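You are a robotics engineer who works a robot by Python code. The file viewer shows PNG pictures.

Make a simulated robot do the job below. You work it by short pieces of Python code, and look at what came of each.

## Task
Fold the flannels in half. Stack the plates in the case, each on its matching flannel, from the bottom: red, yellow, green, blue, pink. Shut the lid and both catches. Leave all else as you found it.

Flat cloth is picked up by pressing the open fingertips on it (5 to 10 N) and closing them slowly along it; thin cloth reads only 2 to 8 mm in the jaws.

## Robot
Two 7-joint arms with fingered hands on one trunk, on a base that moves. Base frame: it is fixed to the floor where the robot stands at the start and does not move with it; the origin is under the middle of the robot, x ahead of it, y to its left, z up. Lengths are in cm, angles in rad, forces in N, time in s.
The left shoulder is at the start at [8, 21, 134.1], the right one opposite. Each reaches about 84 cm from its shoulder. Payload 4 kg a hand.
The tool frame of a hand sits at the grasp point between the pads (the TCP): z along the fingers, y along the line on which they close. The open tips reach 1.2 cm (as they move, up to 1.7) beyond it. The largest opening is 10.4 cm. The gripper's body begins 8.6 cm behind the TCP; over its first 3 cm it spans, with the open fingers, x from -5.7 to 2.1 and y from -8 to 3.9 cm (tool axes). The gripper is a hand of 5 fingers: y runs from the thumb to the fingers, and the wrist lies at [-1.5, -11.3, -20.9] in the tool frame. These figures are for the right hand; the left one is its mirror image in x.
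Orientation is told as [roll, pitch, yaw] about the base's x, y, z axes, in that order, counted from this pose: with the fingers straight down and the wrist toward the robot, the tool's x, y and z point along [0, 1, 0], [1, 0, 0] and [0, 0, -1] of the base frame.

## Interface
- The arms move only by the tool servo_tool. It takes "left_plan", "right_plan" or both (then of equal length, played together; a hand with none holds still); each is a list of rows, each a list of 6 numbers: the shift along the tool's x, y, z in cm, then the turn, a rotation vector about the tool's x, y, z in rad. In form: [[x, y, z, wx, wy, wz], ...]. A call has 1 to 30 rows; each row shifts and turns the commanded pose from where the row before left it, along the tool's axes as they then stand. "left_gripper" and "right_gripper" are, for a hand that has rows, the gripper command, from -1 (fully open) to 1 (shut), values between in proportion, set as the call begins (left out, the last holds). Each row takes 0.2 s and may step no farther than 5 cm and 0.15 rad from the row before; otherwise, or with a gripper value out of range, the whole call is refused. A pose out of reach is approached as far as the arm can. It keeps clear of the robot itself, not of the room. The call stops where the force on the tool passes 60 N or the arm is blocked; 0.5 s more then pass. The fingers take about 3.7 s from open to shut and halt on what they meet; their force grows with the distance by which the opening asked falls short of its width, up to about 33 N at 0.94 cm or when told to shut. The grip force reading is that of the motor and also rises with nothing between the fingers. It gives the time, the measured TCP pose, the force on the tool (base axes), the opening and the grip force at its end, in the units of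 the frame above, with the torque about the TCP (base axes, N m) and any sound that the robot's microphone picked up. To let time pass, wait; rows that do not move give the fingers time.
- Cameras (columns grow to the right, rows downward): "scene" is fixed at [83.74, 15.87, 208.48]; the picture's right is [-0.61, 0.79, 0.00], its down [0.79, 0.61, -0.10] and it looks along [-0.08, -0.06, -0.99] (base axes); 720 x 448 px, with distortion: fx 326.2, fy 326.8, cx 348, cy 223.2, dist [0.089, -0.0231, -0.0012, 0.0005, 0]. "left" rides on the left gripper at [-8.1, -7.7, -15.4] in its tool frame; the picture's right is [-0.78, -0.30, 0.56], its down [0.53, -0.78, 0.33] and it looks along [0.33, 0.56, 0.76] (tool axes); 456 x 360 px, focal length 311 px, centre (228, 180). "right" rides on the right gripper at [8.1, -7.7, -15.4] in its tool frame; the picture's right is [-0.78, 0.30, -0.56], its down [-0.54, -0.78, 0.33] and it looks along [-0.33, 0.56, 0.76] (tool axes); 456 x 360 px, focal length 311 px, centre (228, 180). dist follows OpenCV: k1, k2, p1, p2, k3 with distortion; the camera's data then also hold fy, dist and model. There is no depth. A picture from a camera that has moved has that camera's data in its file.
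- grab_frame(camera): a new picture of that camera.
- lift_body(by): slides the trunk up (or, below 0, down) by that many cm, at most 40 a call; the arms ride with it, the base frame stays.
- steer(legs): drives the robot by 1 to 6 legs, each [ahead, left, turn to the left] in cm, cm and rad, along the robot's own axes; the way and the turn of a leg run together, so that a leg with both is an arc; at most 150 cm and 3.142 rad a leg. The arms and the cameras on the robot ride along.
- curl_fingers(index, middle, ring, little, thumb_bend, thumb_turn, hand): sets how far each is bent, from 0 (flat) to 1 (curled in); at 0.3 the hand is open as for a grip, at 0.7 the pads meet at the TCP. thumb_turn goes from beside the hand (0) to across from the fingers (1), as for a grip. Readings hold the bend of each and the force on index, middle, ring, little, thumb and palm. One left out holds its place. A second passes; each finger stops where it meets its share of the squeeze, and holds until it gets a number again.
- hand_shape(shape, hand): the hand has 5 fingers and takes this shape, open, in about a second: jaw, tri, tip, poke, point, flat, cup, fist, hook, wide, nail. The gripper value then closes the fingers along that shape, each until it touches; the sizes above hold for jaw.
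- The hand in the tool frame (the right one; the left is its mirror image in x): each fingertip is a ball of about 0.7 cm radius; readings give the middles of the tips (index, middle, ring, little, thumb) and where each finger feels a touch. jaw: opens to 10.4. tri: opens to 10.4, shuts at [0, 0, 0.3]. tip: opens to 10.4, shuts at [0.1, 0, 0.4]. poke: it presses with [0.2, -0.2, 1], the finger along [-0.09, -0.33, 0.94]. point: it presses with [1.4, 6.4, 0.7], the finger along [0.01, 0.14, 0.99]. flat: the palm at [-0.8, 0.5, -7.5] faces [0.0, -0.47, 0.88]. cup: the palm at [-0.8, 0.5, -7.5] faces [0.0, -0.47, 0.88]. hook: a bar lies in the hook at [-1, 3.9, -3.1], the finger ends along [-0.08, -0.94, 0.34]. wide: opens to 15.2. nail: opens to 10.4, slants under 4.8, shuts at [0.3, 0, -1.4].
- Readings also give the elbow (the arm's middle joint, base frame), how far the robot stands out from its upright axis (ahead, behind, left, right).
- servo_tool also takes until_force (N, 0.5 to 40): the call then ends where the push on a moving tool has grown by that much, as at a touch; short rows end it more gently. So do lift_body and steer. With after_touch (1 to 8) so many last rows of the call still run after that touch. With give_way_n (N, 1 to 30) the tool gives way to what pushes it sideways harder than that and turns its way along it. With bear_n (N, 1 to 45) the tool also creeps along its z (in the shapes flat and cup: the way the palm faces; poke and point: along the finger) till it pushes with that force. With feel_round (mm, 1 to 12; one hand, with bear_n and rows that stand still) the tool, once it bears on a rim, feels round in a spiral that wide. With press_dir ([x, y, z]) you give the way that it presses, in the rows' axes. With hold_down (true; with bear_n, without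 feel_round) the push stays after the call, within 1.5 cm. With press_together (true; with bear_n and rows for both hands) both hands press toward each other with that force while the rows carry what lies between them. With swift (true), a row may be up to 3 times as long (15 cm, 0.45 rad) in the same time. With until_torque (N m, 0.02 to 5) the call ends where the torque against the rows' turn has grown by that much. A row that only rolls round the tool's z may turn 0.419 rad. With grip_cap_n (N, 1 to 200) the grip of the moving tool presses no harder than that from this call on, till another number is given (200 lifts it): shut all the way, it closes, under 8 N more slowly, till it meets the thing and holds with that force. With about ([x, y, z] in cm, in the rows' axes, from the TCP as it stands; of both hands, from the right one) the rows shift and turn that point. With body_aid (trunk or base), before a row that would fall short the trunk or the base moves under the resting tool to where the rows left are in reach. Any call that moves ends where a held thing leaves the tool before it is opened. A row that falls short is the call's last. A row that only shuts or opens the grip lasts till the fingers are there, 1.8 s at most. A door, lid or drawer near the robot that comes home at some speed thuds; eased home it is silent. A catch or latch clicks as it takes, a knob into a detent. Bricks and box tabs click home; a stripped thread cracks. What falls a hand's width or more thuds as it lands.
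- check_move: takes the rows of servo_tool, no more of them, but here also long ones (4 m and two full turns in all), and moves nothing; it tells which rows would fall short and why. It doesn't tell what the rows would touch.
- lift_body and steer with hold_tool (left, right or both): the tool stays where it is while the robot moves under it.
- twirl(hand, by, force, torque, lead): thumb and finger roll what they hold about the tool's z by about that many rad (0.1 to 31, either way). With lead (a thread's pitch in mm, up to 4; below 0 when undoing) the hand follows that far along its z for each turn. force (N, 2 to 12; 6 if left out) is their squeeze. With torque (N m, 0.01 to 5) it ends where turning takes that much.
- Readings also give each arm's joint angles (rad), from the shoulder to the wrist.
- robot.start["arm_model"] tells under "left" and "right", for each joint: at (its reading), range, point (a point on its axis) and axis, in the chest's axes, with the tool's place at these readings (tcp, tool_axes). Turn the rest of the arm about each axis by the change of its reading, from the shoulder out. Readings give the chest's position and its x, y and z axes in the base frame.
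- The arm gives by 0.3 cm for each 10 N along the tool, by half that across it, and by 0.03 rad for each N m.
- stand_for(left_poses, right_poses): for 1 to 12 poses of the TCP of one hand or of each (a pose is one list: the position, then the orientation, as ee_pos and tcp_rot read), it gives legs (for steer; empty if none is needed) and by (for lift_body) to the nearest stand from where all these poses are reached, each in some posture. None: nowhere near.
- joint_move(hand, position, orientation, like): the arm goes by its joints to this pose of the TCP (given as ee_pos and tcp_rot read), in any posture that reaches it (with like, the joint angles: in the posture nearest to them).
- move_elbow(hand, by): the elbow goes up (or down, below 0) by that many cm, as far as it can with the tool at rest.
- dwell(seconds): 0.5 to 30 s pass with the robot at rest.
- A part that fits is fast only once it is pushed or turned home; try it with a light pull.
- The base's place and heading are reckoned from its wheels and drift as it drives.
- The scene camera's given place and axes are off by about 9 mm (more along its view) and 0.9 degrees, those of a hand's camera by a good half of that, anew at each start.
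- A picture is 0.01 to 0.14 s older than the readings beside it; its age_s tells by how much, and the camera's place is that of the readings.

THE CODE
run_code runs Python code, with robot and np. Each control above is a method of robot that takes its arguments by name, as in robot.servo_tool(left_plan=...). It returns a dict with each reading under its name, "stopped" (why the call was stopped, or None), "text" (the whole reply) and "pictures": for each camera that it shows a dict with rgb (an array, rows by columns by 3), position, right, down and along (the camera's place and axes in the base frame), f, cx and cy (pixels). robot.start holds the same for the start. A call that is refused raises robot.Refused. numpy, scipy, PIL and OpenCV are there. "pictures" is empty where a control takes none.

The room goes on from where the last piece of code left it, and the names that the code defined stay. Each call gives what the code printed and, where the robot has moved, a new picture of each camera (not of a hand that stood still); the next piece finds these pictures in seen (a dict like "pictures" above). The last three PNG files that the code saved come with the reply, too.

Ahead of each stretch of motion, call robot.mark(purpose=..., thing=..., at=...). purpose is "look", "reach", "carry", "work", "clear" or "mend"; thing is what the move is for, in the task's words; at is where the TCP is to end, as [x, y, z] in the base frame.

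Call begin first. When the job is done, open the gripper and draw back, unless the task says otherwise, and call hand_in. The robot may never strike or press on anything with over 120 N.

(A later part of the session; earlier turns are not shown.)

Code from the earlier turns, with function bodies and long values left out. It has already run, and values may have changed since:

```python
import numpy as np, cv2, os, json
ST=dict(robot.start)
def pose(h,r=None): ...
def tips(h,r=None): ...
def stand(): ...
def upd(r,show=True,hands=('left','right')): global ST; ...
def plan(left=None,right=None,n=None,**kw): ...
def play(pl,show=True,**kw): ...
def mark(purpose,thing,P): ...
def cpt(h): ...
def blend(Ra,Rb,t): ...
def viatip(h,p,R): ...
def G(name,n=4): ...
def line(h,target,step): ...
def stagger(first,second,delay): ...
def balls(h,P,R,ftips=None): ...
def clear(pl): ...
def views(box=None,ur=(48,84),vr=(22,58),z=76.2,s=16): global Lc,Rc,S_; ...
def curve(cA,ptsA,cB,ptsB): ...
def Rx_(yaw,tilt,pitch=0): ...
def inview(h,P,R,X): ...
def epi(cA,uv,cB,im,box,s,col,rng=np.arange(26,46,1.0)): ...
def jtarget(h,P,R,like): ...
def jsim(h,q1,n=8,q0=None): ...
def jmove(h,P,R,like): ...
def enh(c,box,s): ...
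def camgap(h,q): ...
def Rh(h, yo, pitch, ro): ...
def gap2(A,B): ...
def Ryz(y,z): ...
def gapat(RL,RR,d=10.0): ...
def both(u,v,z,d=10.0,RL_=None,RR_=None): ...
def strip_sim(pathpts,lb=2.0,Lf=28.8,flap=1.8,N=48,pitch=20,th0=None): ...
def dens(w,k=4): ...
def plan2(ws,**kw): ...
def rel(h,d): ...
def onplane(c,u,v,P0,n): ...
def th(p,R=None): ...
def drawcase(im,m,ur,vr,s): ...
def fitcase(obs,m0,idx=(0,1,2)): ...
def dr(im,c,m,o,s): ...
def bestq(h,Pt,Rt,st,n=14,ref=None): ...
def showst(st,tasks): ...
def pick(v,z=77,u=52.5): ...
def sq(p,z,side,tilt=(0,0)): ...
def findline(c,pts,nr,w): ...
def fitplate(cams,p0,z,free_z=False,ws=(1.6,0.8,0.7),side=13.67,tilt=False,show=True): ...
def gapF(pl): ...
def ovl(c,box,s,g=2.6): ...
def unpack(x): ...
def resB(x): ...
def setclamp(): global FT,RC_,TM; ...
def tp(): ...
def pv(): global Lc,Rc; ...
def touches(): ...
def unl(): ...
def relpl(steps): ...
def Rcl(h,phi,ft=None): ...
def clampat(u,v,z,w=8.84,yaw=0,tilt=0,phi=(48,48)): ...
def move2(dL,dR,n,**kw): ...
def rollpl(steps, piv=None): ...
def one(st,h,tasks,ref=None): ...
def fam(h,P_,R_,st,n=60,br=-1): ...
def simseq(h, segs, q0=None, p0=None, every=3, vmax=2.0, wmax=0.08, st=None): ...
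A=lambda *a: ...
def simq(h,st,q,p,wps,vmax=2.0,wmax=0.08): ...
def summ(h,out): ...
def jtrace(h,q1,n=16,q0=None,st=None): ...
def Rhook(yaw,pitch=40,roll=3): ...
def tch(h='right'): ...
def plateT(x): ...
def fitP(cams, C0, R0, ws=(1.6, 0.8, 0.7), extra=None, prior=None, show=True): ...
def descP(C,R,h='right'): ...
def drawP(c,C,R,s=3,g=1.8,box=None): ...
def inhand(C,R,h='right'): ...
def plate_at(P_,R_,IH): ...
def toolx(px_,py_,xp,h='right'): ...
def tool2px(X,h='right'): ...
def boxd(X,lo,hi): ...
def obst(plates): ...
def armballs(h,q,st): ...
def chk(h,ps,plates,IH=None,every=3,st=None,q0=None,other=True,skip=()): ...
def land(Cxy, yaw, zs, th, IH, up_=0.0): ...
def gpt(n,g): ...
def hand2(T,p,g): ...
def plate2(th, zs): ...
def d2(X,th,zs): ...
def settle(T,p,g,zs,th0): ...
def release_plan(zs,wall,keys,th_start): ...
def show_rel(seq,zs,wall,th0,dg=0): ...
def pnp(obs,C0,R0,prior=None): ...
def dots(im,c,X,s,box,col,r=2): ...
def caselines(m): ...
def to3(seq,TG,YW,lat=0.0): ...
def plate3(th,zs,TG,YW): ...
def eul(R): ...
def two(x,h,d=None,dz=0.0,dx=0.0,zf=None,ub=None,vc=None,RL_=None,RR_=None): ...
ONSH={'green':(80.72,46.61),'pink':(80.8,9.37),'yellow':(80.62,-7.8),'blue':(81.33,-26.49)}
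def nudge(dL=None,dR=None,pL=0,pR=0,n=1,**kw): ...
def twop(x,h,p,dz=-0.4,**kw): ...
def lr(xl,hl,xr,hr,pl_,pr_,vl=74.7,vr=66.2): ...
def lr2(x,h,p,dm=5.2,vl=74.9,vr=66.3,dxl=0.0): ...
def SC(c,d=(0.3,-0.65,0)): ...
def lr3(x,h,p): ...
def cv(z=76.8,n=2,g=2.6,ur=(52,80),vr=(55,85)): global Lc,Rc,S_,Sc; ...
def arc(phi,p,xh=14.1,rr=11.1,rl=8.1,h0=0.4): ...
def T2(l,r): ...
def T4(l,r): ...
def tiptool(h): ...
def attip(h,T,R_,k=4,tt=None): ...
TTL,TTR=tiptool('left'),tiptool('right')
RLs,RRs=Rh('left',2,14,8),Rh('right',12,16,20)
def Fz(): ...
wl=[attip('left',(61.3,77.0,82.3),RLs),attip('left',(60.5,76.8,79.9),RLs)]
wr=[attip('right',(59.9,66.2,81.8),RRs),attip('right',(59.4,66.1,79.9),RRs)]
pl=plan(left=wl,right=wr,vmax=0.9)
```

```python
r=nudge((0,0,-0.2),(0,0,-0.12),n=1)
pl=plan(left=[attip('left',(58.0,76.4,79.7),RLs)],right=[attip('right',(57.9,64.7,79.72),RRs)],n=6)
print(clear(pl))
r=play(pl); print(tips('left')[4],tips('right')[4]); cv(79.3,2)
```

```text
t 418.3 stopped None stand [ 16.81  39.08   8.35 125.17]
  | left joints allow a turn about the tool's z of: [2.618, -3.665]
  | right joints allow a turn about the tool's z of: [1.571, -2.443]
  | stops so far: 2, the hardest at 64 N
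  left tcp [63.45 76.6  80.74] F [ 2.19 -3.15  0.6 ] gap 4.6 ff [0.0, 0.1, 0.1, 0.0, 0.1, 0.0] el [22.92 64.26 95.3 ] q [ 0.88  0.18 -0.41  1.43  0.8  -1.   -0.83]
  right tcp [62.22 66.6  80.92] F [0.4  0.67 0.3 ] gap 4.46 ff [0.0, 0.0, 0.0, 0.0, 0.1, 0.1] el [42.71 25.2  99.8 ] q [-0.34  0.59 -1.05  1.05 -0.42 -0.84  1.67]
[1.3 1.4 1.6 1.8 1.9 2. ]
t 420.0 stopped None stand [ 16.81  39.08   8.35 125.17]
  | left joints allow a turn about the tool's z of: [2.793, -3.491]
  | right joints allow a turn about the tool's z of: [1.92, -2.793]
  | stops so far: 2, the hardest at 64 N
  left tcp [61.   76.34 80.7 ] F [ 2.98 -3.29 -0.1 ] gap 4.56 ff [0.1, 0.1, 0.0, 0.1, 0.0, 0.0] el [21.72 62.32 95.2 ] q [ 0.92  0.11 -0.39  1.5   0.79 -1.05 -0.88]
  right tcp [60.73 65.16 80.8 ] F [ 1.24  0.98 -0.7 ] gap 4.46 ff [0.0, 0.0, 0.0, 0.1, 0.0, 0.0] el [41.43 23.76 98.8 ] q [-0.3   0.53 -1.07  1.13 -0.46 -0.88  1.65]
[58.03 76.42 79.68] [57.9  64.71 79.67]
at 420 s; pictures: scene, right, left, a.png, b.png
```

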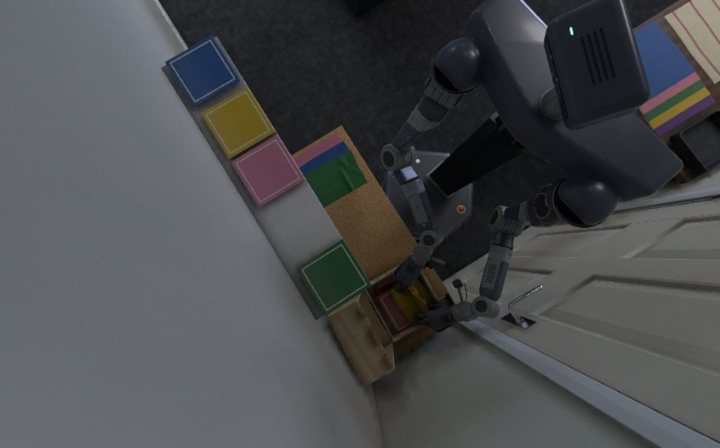

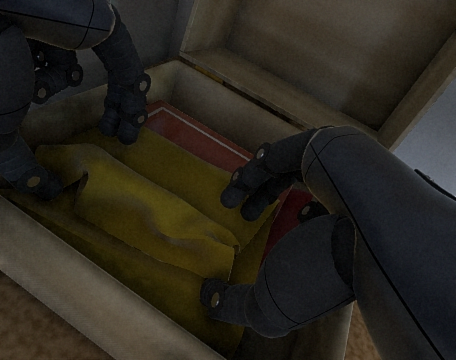

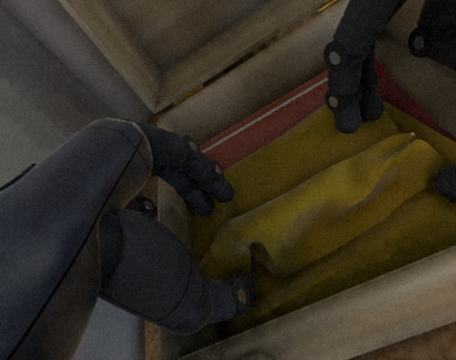

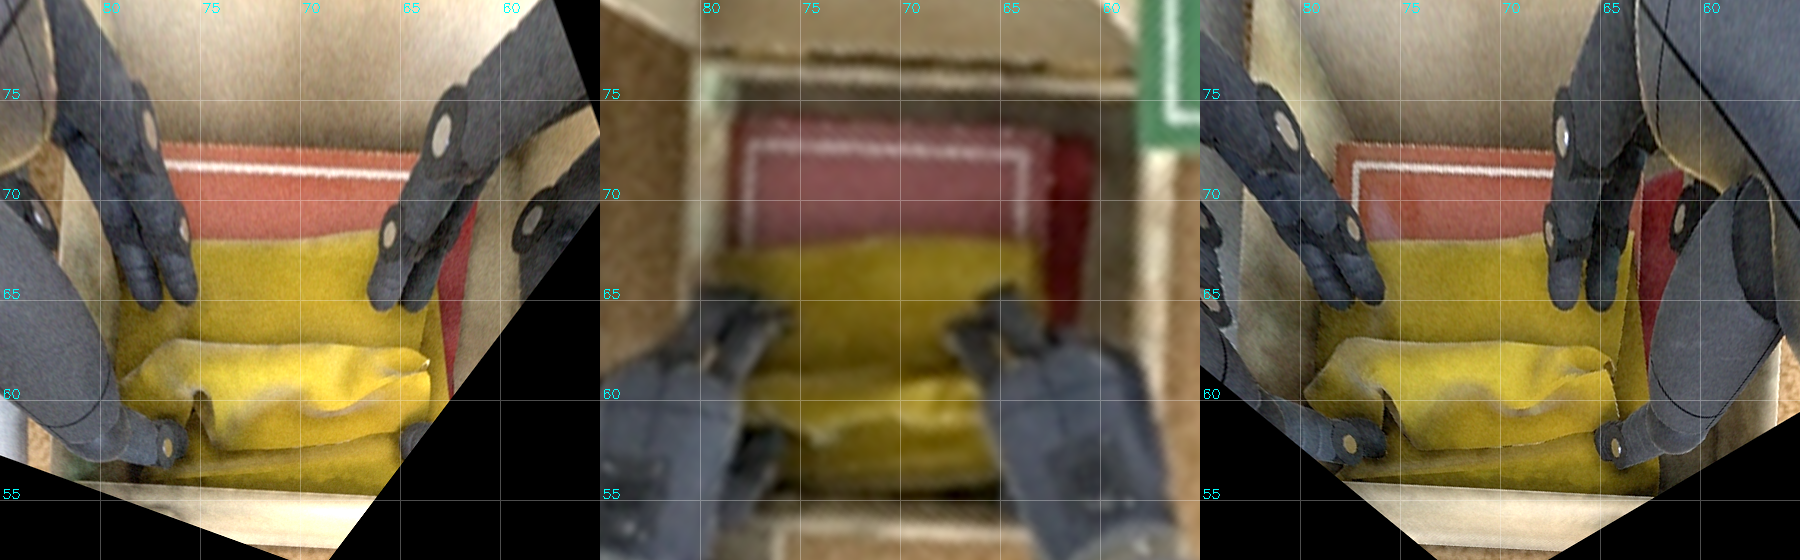

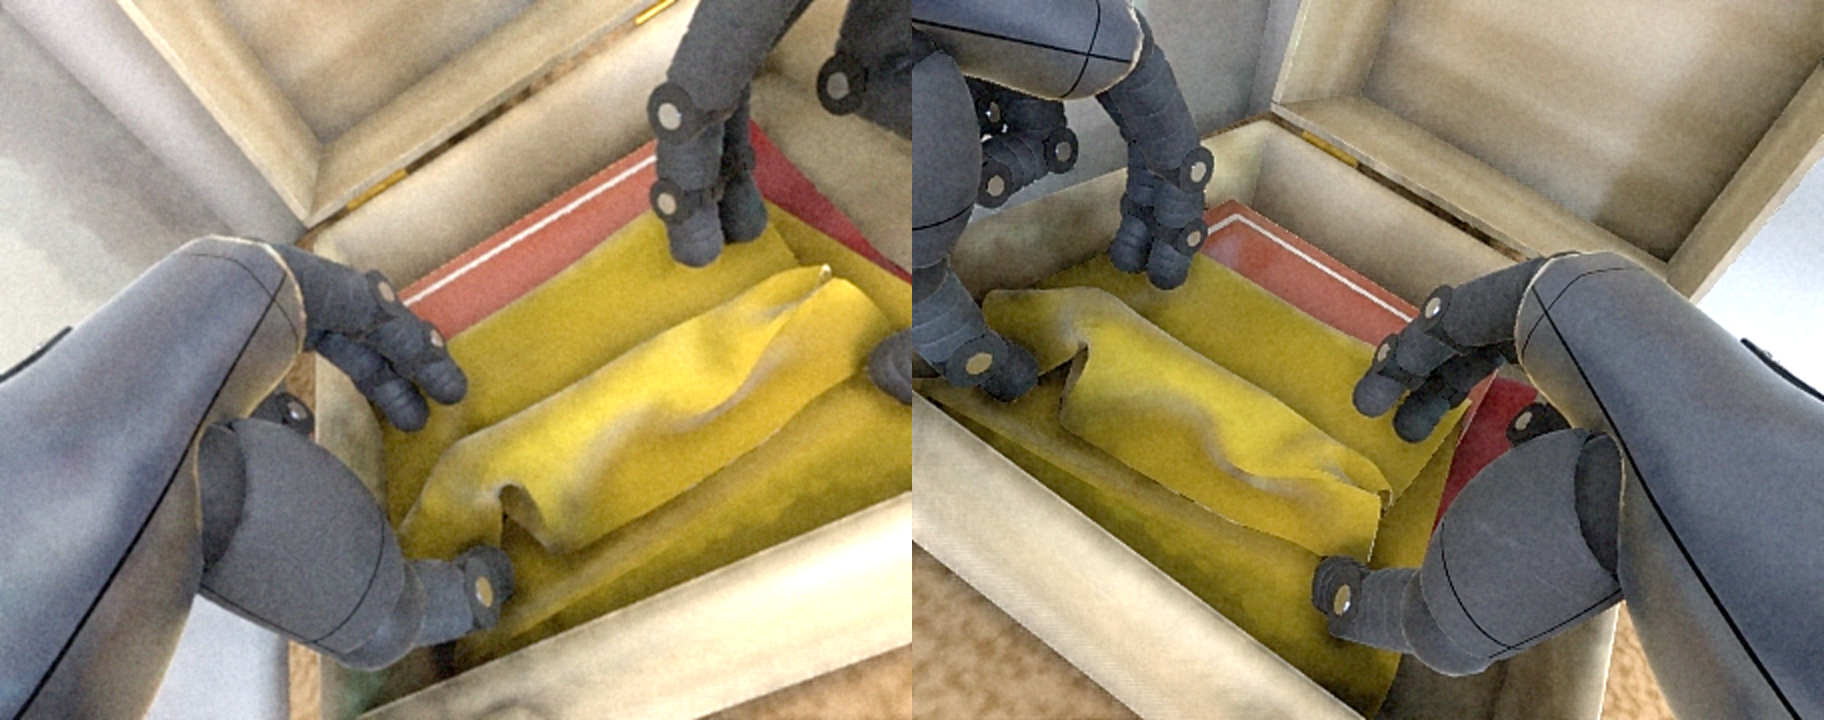

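```python
RLs,RRs=Rh('left',2,2,10),Rh('right',12,4,24)
TC_L=np.array([[-0.83,1.0,0.42],[0.88,1.0,0.48],[2.47,-0.67,-5.67],[3.62,-0.81,-6.15],[0.02,-1.15,0.33]]); TC_R=TC_L*A(-1,1,1)
def low(h,u,v,z,R_,tt=None):
    tt=(TC_L if h=='left' else TC_R) if tt is None else tt
    d=(tt[[0,1,4]]@R_.T); return (A(u,v,z-d[:,2].min()),R_)
PL,PR=pose('left'),pose('right')
wl=[(PL[0]+A(0,0,3.2),PL[1]),low('left',63.2,75.9,84.2,RLs),low('left',65.0,75.8,82.8,RLs),low('left',65.0,75.8,80.3,RLs)]
wr=[(PR[0]+A(0,0,3.2),PR[1]),low('right',63.0,65.9,84.0,RRs),low('right',65.0,66.2,82.8,RRs),low('right',65.0,66.2,80.3,RRs)]
pl=plan(left=wl,right=wr,vmax=1.3)
print(len(pl['left']),clear(pl))
for h in pl: 
    print(h); chk(h,pl[h],ONSH,other=False)
```

```text
11 [2.  2.  2.  2.1 1.9 1.7 1.5 1.4 1.4 1.4 1.4]
left
 0 [61.  76.3 81.1] q [ 0.9  0.1 -0.4  1.5  0.8 -1.  -0.9] dq0.03  hand 1.6 cL#8 
 3 [61.2 76.3 84.2] q [ 0.9  0.2 -0.4  1.6  0.7 -1.1 -0.7] dq0.08  hand 2.3 side#2 
 6 [64.4 75.8 84.3] q [ 0.8  0.4 -0.5  1.4  0.6 -1.2 -0.5] dq0.05  hand 2.3 side#2 
 9 [65.  75.8 81.3] q [ 0.8  0.4 -0.5  1.3  0.6 -1.1 -0.5] dq0.02  hand 2.2 cL#8 
10 [65.  75.8 80.9] q [ 0.8  0.4 -0.5  1.3  0.6 -1.1 -0.5] dq0.01  hand 2.2 cL#8 
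right
 0 [60.7 65.2 81.2] q [-0.3  0.5 -1.1  1.1 -0.4 -0.9  1.6] dq0.02  hand 1.5 k1#4 
 3 [60.9 65.2 84.2] q [-0.3  0.6 -1.   1.2 -0.3 -0.9  1.5] dq0.10  hand 2.8 cF#11 
 6 [64.2 66.1 84.3] q [-0.3  0.7 -1.   1.1  0.  -0.9  1.4] dq0.05  hand 5.9 cR#6 
 9 [65.  66.2 81.4] q [-0.3  0.7 -1.   1.   0.  -0.8  1.4] dq0.03  hand 3.3 cR#6 
10 [65.  66.2 81. ] q [-0.3  0.7 -1.   1.   0.  -0.8  1.4] dq0.01  hand 3.0 cR#10
at 420 s; pictures: none, as the robot has not moved
```

```python
mark('mend','yellow flannel',wr[-1][0])
r=play(pl,left_gripper=0.85,right_gripper=0.85); print(tips('left')[[0,1,4]],tips('right')[[0,1,4]]); print(tiptool('left')); cv(79.3,2)
```

```text
t 422.7 stopped None stand [ 16.81  39.08   8.35 125.11]
  | left joints allow a turn about the tool's z of: [1.571, -2.967]
  | right joints allow a turn about the tool's z of: [1.222, -0.698]
  | stops so far: 2, the hardest at 64 N
  left tcp [65.05 75.75 80.86] F [ 1.15 -3.52  0.3 ] gap 0.53 ff [0.0, 0.0, 0.0, 0.1, 0.0, 0.0] el [26.13 68.54 96.4 ] q [ 0.81  0.36 -0.51  1.35  0.65 -1.13 -0.53]
  right tcp [65.04 66.19 81.09] F [-0.91  1.06  0.4 ] gap 0.86 ff [0.0, 0.1, 0.1, 0.0, 0.0, 0.0] el [ 45.15  25.25 101.3 ] q [-0.28  0.69 -1.    0.99  0.01 -0.78  1.41]
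[[65.87 74.89 80.68]
 [65.78 76.49 80.36]
 [64.18 75.77 80.62]] [[65.89 67.37 81.19]
 [66.37 65.79 80.42]
 [63.87 66.07 80.75]]
[[-0.78  0.85  0.35]
 [ 0.85  0.69  0.38]
 [ 2.56 -0.64 -5.8 ]
 [ 3.54 -0.88 -6.35]
 [ 0.02 -0.87  0.21]]
at 423 s; pictures: scene, right, left, a.png, b.png
```

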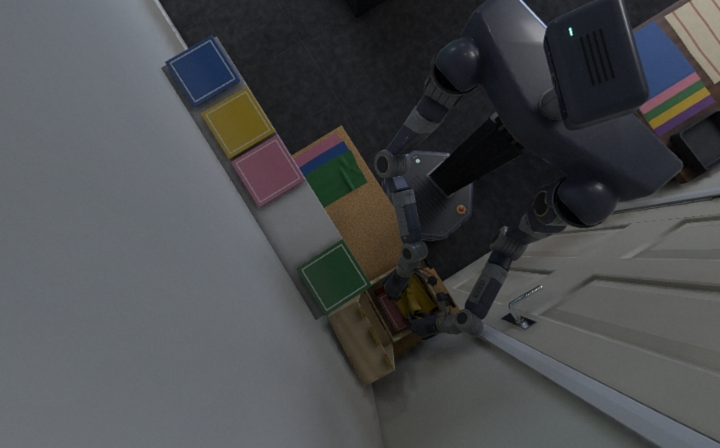

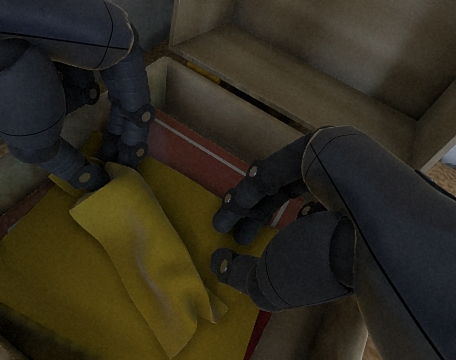

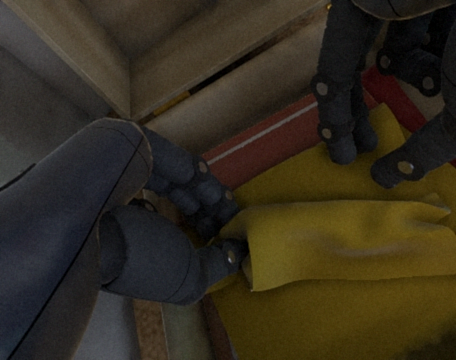

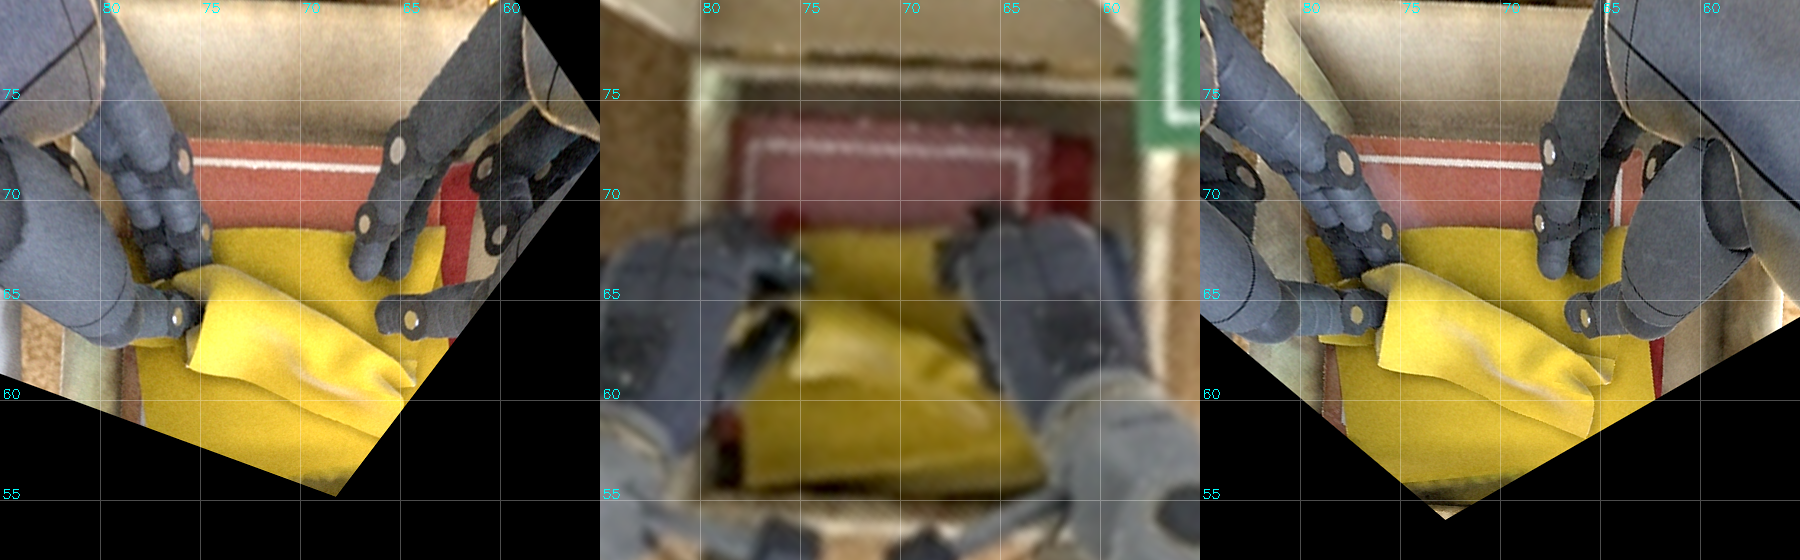

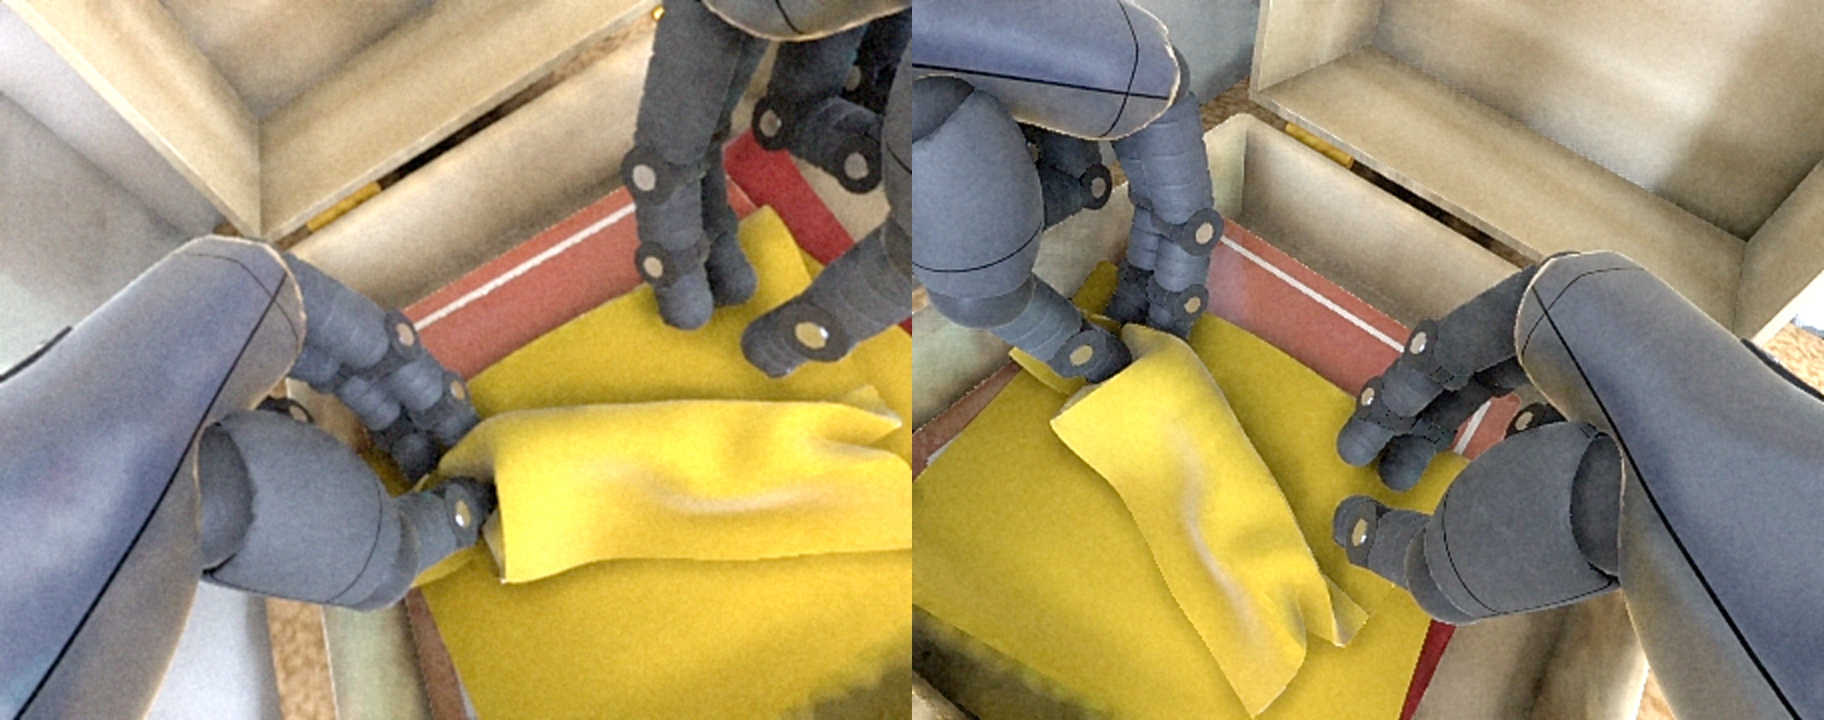

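```python
RLs2,RRs2=Rh('left',2,-6,10),Rh('right',12,-3,24)
wl=[(A(64.6,75.8,81.0),RLs),(A(61.5,75.9,81.3),Rh('left',2,-2,10)),(A(58.2,75.9,81.3),RLs2)]
wr=[(A(64.2,66.2,81.0),RRs),(A(61.3,66.1,80.9),Rh('right',12,0,24)),(A(58.2,65.8,80.85),RRs2)]
pl=plan(left=wl,right=wr,vmax=0.8)
print(len(pl['left']),clear(pl))
for h in pl: 
    print(h); chk(h,pl[h],ONSH,other=False)
if clear(pl).min()>0.9:
    mark('mend','yellow flannel',wr[-1][0])
    r=play(pl,left_gripper=1.0,right_gripper=0.85,grip_cap_n=10); print(tips('left')[[0,1,4]],tips('right')[[0,1,4]]); cv(79.3,2)
```

```text
11 [1.4 1.4 1.4 1.3 1.3 1.3 1.3 1.3 1.3 1.3 1.3]
left
 0 [64.8 75.8 80.9] q [ 0.8  0.4 -0.5  1.3  0.6 -1.1 -0.5] dq0.01  hand 2.2 cL#8 
 3 [62.8 75.9 81.2] q [ 0.8  0.3 -0.5  1.4  0.6 -1.2 -0.5] dq0.03  hand 2.1 cL#8 
 6 [60.5 75.9 81.3] q [ 0.9  0.3 -0.5  1.4  0.6 -1.3 -0.5] dq0.02  hand 2.1 cL#8 
 9 [58.5 75.9 81.3] q [ 0.9  0.3 -0.5  1.5  0.5 -1.3 -0.5] dq0.02  hand 1.9 cF#11 
10 [58.2 75.9 81.3] q [ 0.9  0.3 -0.5  1.5  0.5 -1.4 -0.5] dq0.01  hand 1.6 cF#11 
right
 0 [64.8 66.2 81.1] q [-0.3  0.7 -1.   1.   0.  -0.8  1.4] dq0.01  hand 3.0 cR#6 
 3 [62.7 66.2 80.9] q [-0.3  0.7 -1.   1.   0.  -0.8  1.4] dq0.02  hand 2.9 cR#6 
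 6 [60.5 66.  80.9] q [-0.3  0.6 -1.   1.1  0.1 -0.9  1.4] dq0.02  hand 2.8 cR#6 
 9 [58.5 65.8 80.9] q [-0.3  0.6 -1.   1.1  0.1 -0.9  1.4] dq0.01  hand 1.6 cF#11 
10 [58.2 65.8 80.8] q [-0.3  0.6 -1.   1.1  0.1 -0.9  1.4] dq0.01  hand 1.3 cF#11 
t 425.4 stopped None stand [ 16.81  39.08   8.35 125.11]
  | left joints allow a turn about the tool's z of: [2.443, -2.094]
  | right joints allow a turn about the tool's z of: [1.396, -0.873]
  | stops so far: 2, the hardest at 64 N
  left tcp [58.16 75.88 81.31] F [ 1.78 -0.53  2.  ] gap 0.08 ff [0.0, 0.0, 0.0, 0.1, 0.1, 0.0] el [23.8  66.18 95.6 ] q [ 0.9   0.25 -0.49  1.53  0.53 -1.36 -0.52]
  right tcp [58.18 65.75 80.75] F [0.23 0.83 0.6 ] gap 0.86 ff [0.0, 0.0, 0.1, 0.0, 0.1, 0.0] el [42.96 24.54 99.7 ] q [-0.29  0.6  -0.99  1.15  0.03 -0.95  1.42]
[[58.71 74.99 80.96]
 [58.66 76.67 80.8 ]
 [57.56 75.82 81.2 ]] [[59.05 66.93 80.72]
 [59.43 65.33 79.94]
 [56.98 65.63 80.55]]
at 425 s; pictures: scene, right, left, a.png, b.png
```

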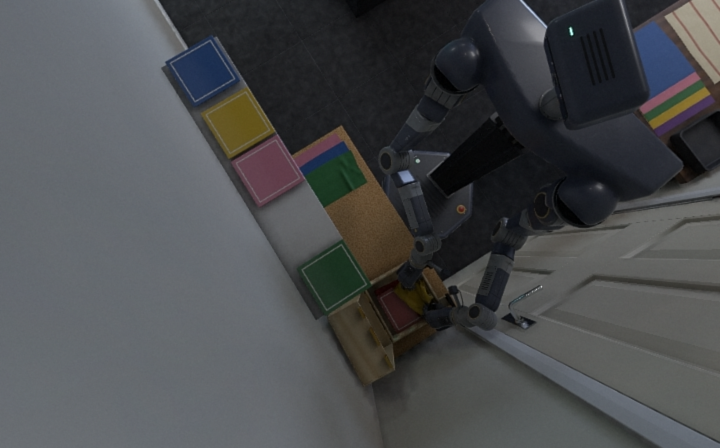

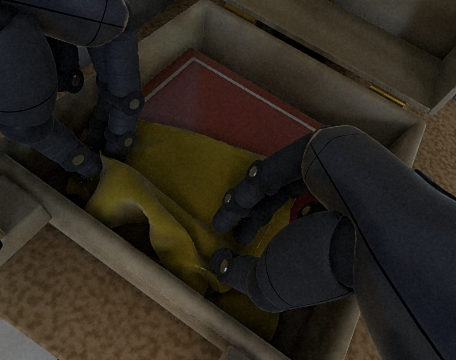

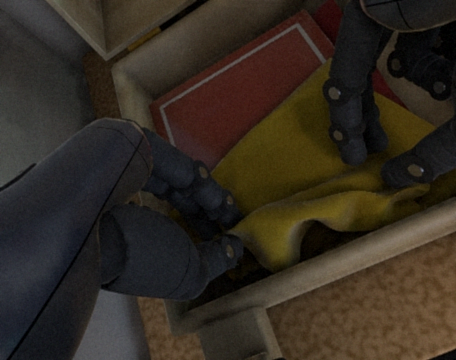

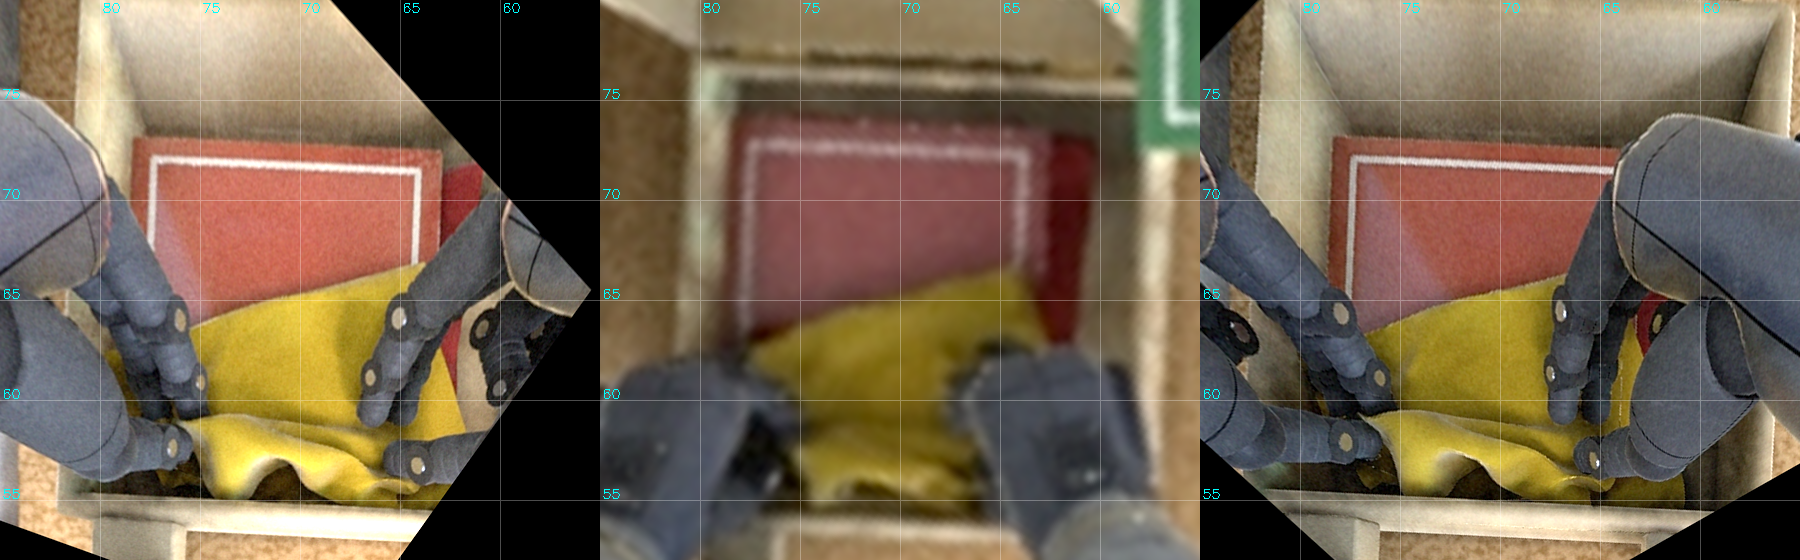

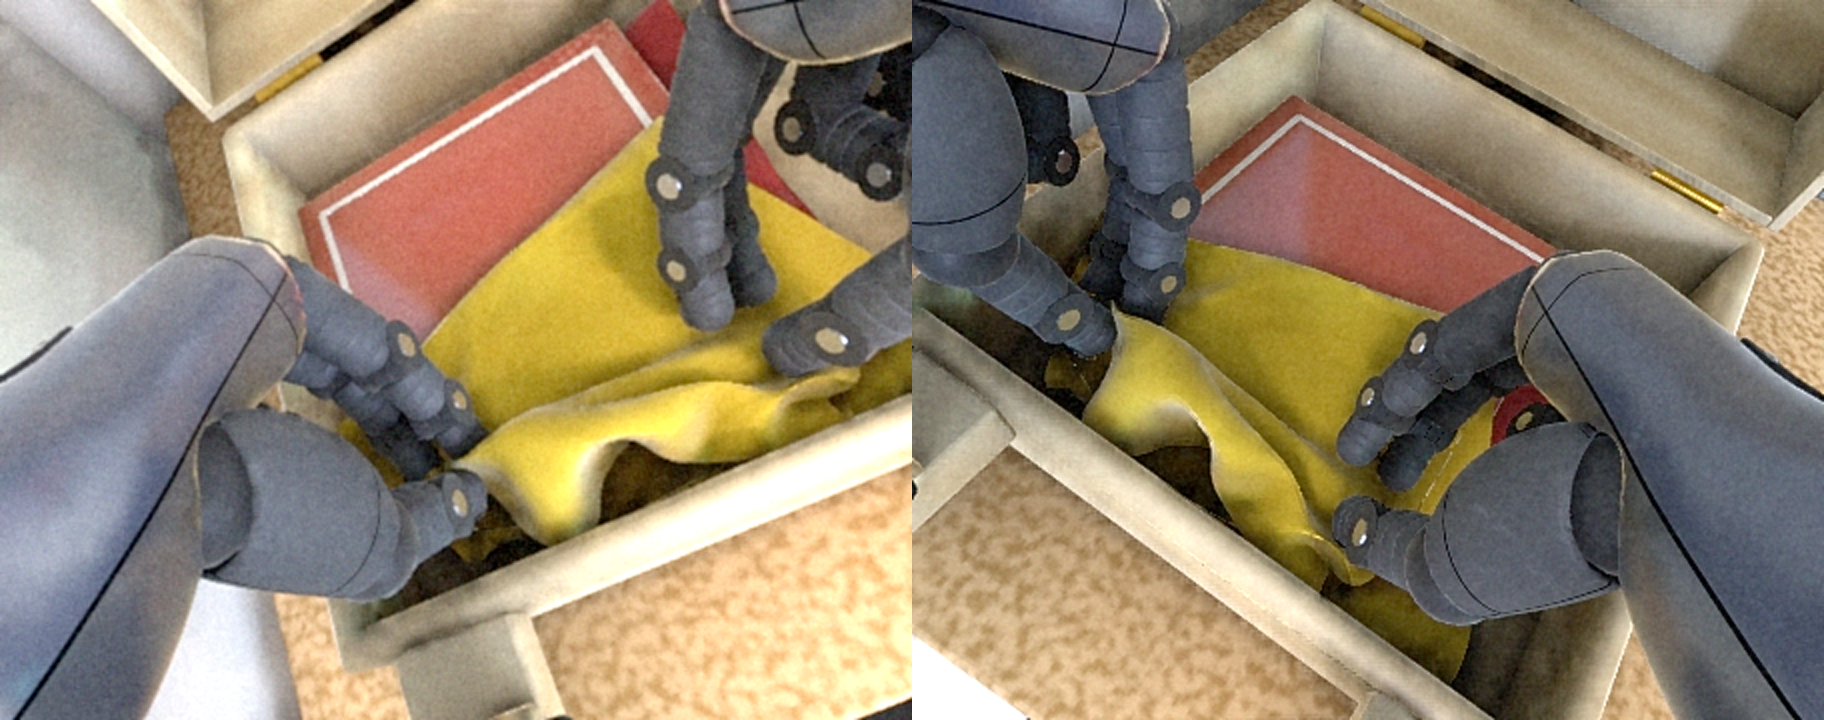

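```python
TTL,TTR=tiptool('left'),tiptool('right')
RLs,RRs=Rh('left',2,-2,9),Rh('right',12,-3,22)
PL,PR=pose('left'),pose('right')
wl=[(PL[0]+A(0.3,0,-0.3),PL[1]),low('left',58.9,75.9,80.2,RLs,TTL),low('left',59.0,75.9,79.6,RLs,TTL)]
wr=[(PR[0]+A(0.3,0,1.2),PR[1]),low('right',62.4,66.0,81.0,RRs,TTR),low('right',62.8,66.0,79.6,RRs,TTR)]
pl=plan(left=wl,right=wr,vmax=1.2)
print(len(pl['left']),clear(pl))
if clear(pl).min()>0.5:
    mark('mend','yellow flannel',wr[-1][0])
    r=play(pl); print(tips('left')[[0,1,4]],tips('right')[[0,1,4]]); cv(79.3,2)
```

```text
8 [1.3 1.4 1.2 1.3 1.7 2.  1.9 1.9]
t 427.4 stopped None stand [ 16.81  39.08   8.35 125.18]
  | left joints allow a turn about the tool's z of: [2.618, -3.491]
  | right joints allow a turn about the tool's z of: [1.047, -0.698]
  | stops so far: 2, the hardest at 64 N
  left tcp [58.96 75.9  80.28] F [-1.22 -2.24  5.4 ] gap 0.1 ff [0.1, 0.1, 0.0, 0.0, 0.1, 0.1] el [23.2  65.21 95.5 ] q [ 0.9   0.21 -0.48  1.51  0.56 -1.26 -0.59]
  right tcp [62.77 66.04 80.42] F [-0.81  0.77  0.7 ] gap 0.86 ff [0.0, 0.0, 0.0, 0.1, 0.1, 0.0] el [ 45.34  26.17 101.7 ] q [-0.32  0.71 -0.97  0.98  0.14 -0.88  1.33]
[[59.53 75.01 79.96]
 [59.49 76.69 79.82]
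 [58.23 75.78 80.09]] [[63.63 67.21 80.36]
 [64.02 65.59 79.64]
 [61.57 65.9  80.22]]
at 427 s; pictures: scene, right, left, a.png, b.png
```

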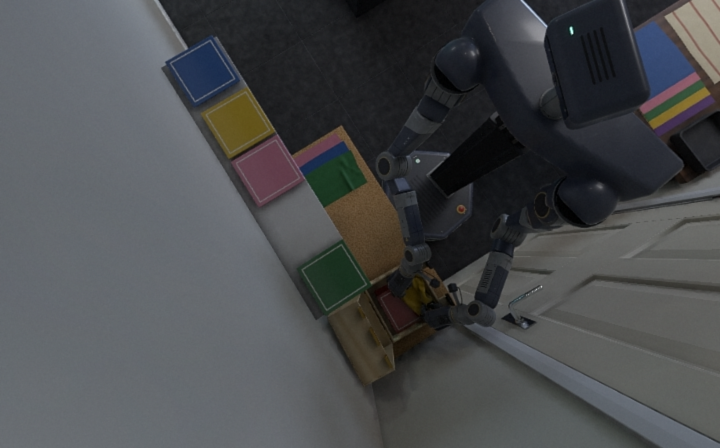

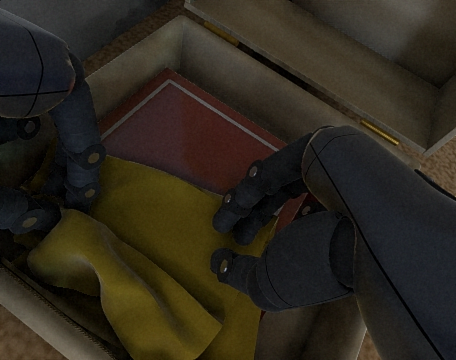

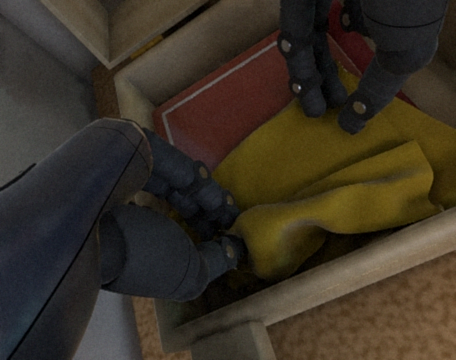

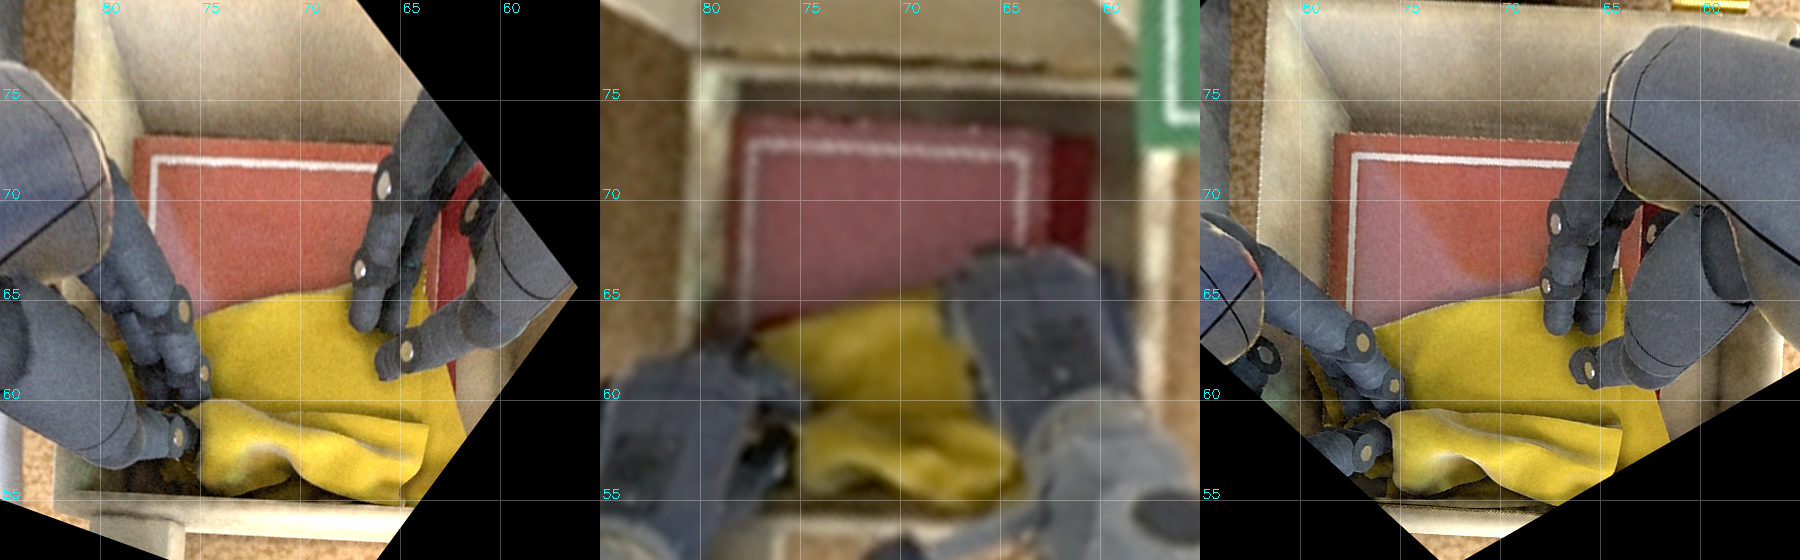

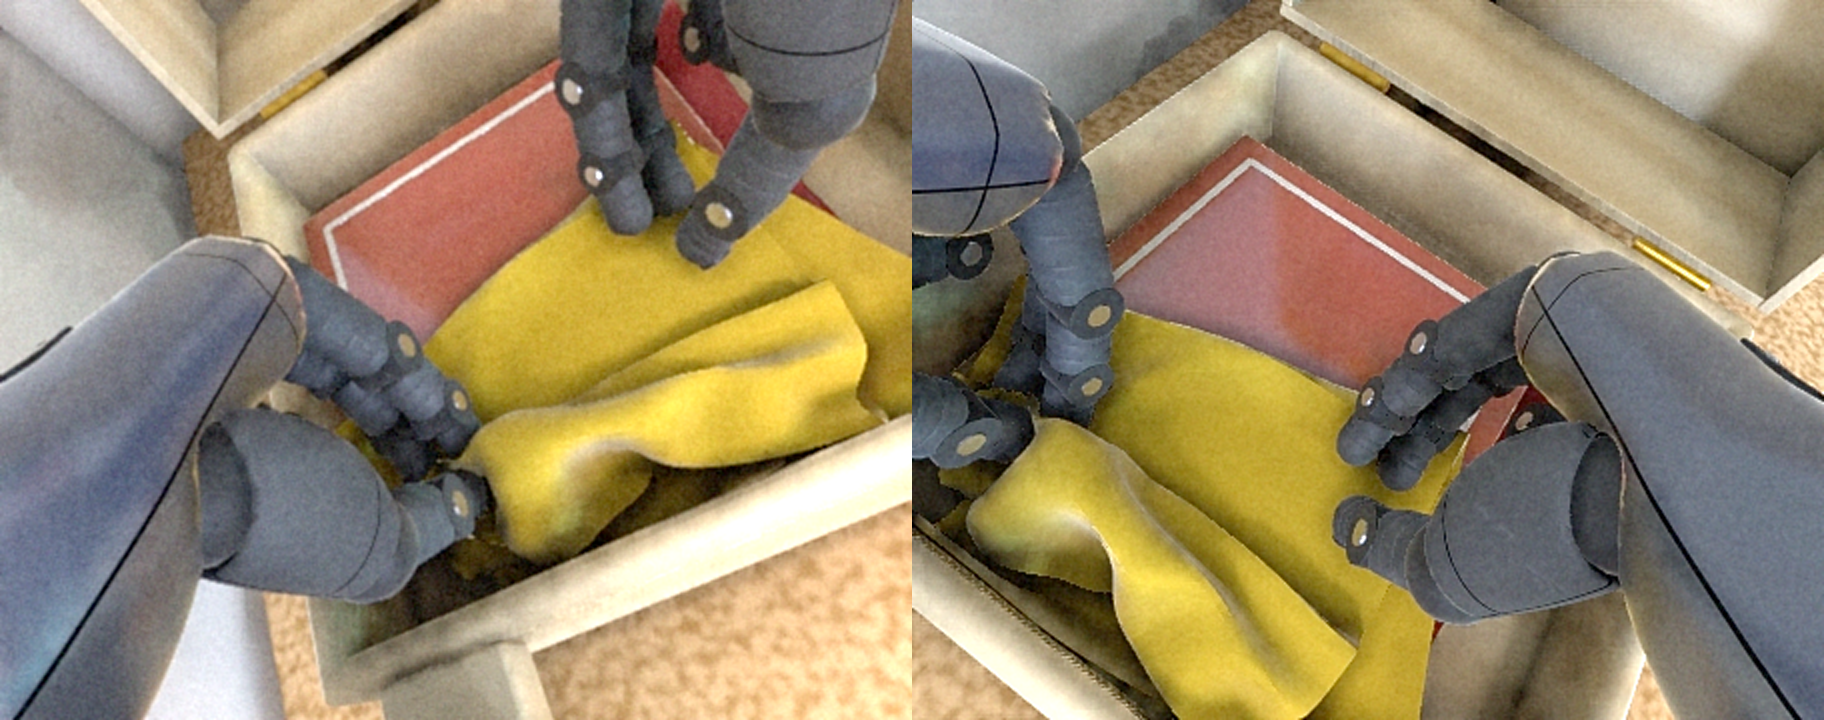

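```python
wl=[low('left',59.3,75.9,79.7,RLs,TTL),low('left',63.5,75.6,79.7,RLs,TTL),low('left',68.6,75.6,79.7,Rh('left',2,2,9),TTL)]
wr=[low('right',62.9,66.0,79.52,RRs,TTR),low('right',65.0,65.7,79.52,RRs,TTR),low('right',69.2,65.6,79.52,RRs,TTR)]
pl=plan(left=wl,right=wr,vmax=0.9)
print(len(pl['left']),clear(pl))
for h in pl: 
    print(h); chk(h,pl[h],ONSH,other=False,every=5)
if clear(pl).min()>0.5:
    mark('mend','yellow flannel',wr[-1][0])
    r=play(pl); print(tips('left')[[0,1,4]],tips('right')[[0,1,4]]); cv(79.3,2)
```

```text
13 [1.8 1.7 1.6 1.4 1.2 1.1 1.  1.1 1.1 1.1 1.1 1.1 1.1]
left
 0 [59.2 75.9 80.2] q [ 0.9  0.2 -0.5  1.5  0.6 -1.2 -0.6] dq0.03  hand 1.9 cL#6 
 5 [63.3 75.6 80.2] q [ 0.8  0.4 -0.5  1.3  0.6 -1.2 -0.5] dq0.03  hand 2.0 cL#6 
10 [67.6 75.6 80.1] q [ 0.7  0.4 -0.5  1.2  0.6 -1.1 -0.5] dq0.03  hand 2.0 cL#6 
12 [68.6 75.6 80.1] q [ 0.7  0.5 -0.5  1.2  0.7 -1.  -0.5] dq0.01  hand 2.0 cL#6 
right
 0 [62.9 66.  80.3] q [-0.3  0.7 -1.   1.   0.2 -0.9  1.3] dq0.02  hand 2.4 table#8 
 5 [65.7 65.7 80.3] q [-0.3  0.8 -1.   0.9  0.2 -0.8  1.3] dq0.02  hand 2.3 cR#6 
10 [68.6 65.6 80.3] q [-0.3  0.8 -0.9  0.8  0.3 -0.7  1.2] dq0.03  hand 2.2 cR#6 
12 [69.2 65.6 80.3] q [-0.3  0.8 -0.9  0.7  0.3 -0.7  1.2] dq0.01  hand 1.7 lidlo#6 
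t 430.4 stopped None stand [ 16.81  39.08   8.35 125.13]
  | left joints allow a turn about the tool's z of: [1.222, -2.443]
  | right joints allow a turn about the tool's z of: [0.873, -0.524]
  | stops so far: 2, the hardest at 64 N
  left tcp [68.59 75.63 80.19] F [-0.92 -4.26  5.8 ] gap 0.13 ff [0.1, 0.0, 0.0, 0.0, 0.0, 0.1] el [28.54 70.39 97.5 ] q [ 0.72  0.46 -0.54  1.2   0.66 -1.04 -0.46]
  right tcp [69.26 65.62 80.38] F [-0.28  1.07  0.8 ] gap 0.87 ff [0.1, 0.0, 0.0, 0.0, 0.2, 0.0] el [ 47.44  27.7  104.  ] q [-0.34  0.83 -0.92  0.75  0.3  -0.75  1.17]
[[69.18 74.75 79.91]
 [69.15 76.42 79.76]
 [67.87 75.51 79.96]] [[70.12 66.8  80.32]
 [70.49 65.26 79.62]
 [68.06 65.49 80.18]]
at 430 s; pictures: scene, right, left, a.png, b.png
```

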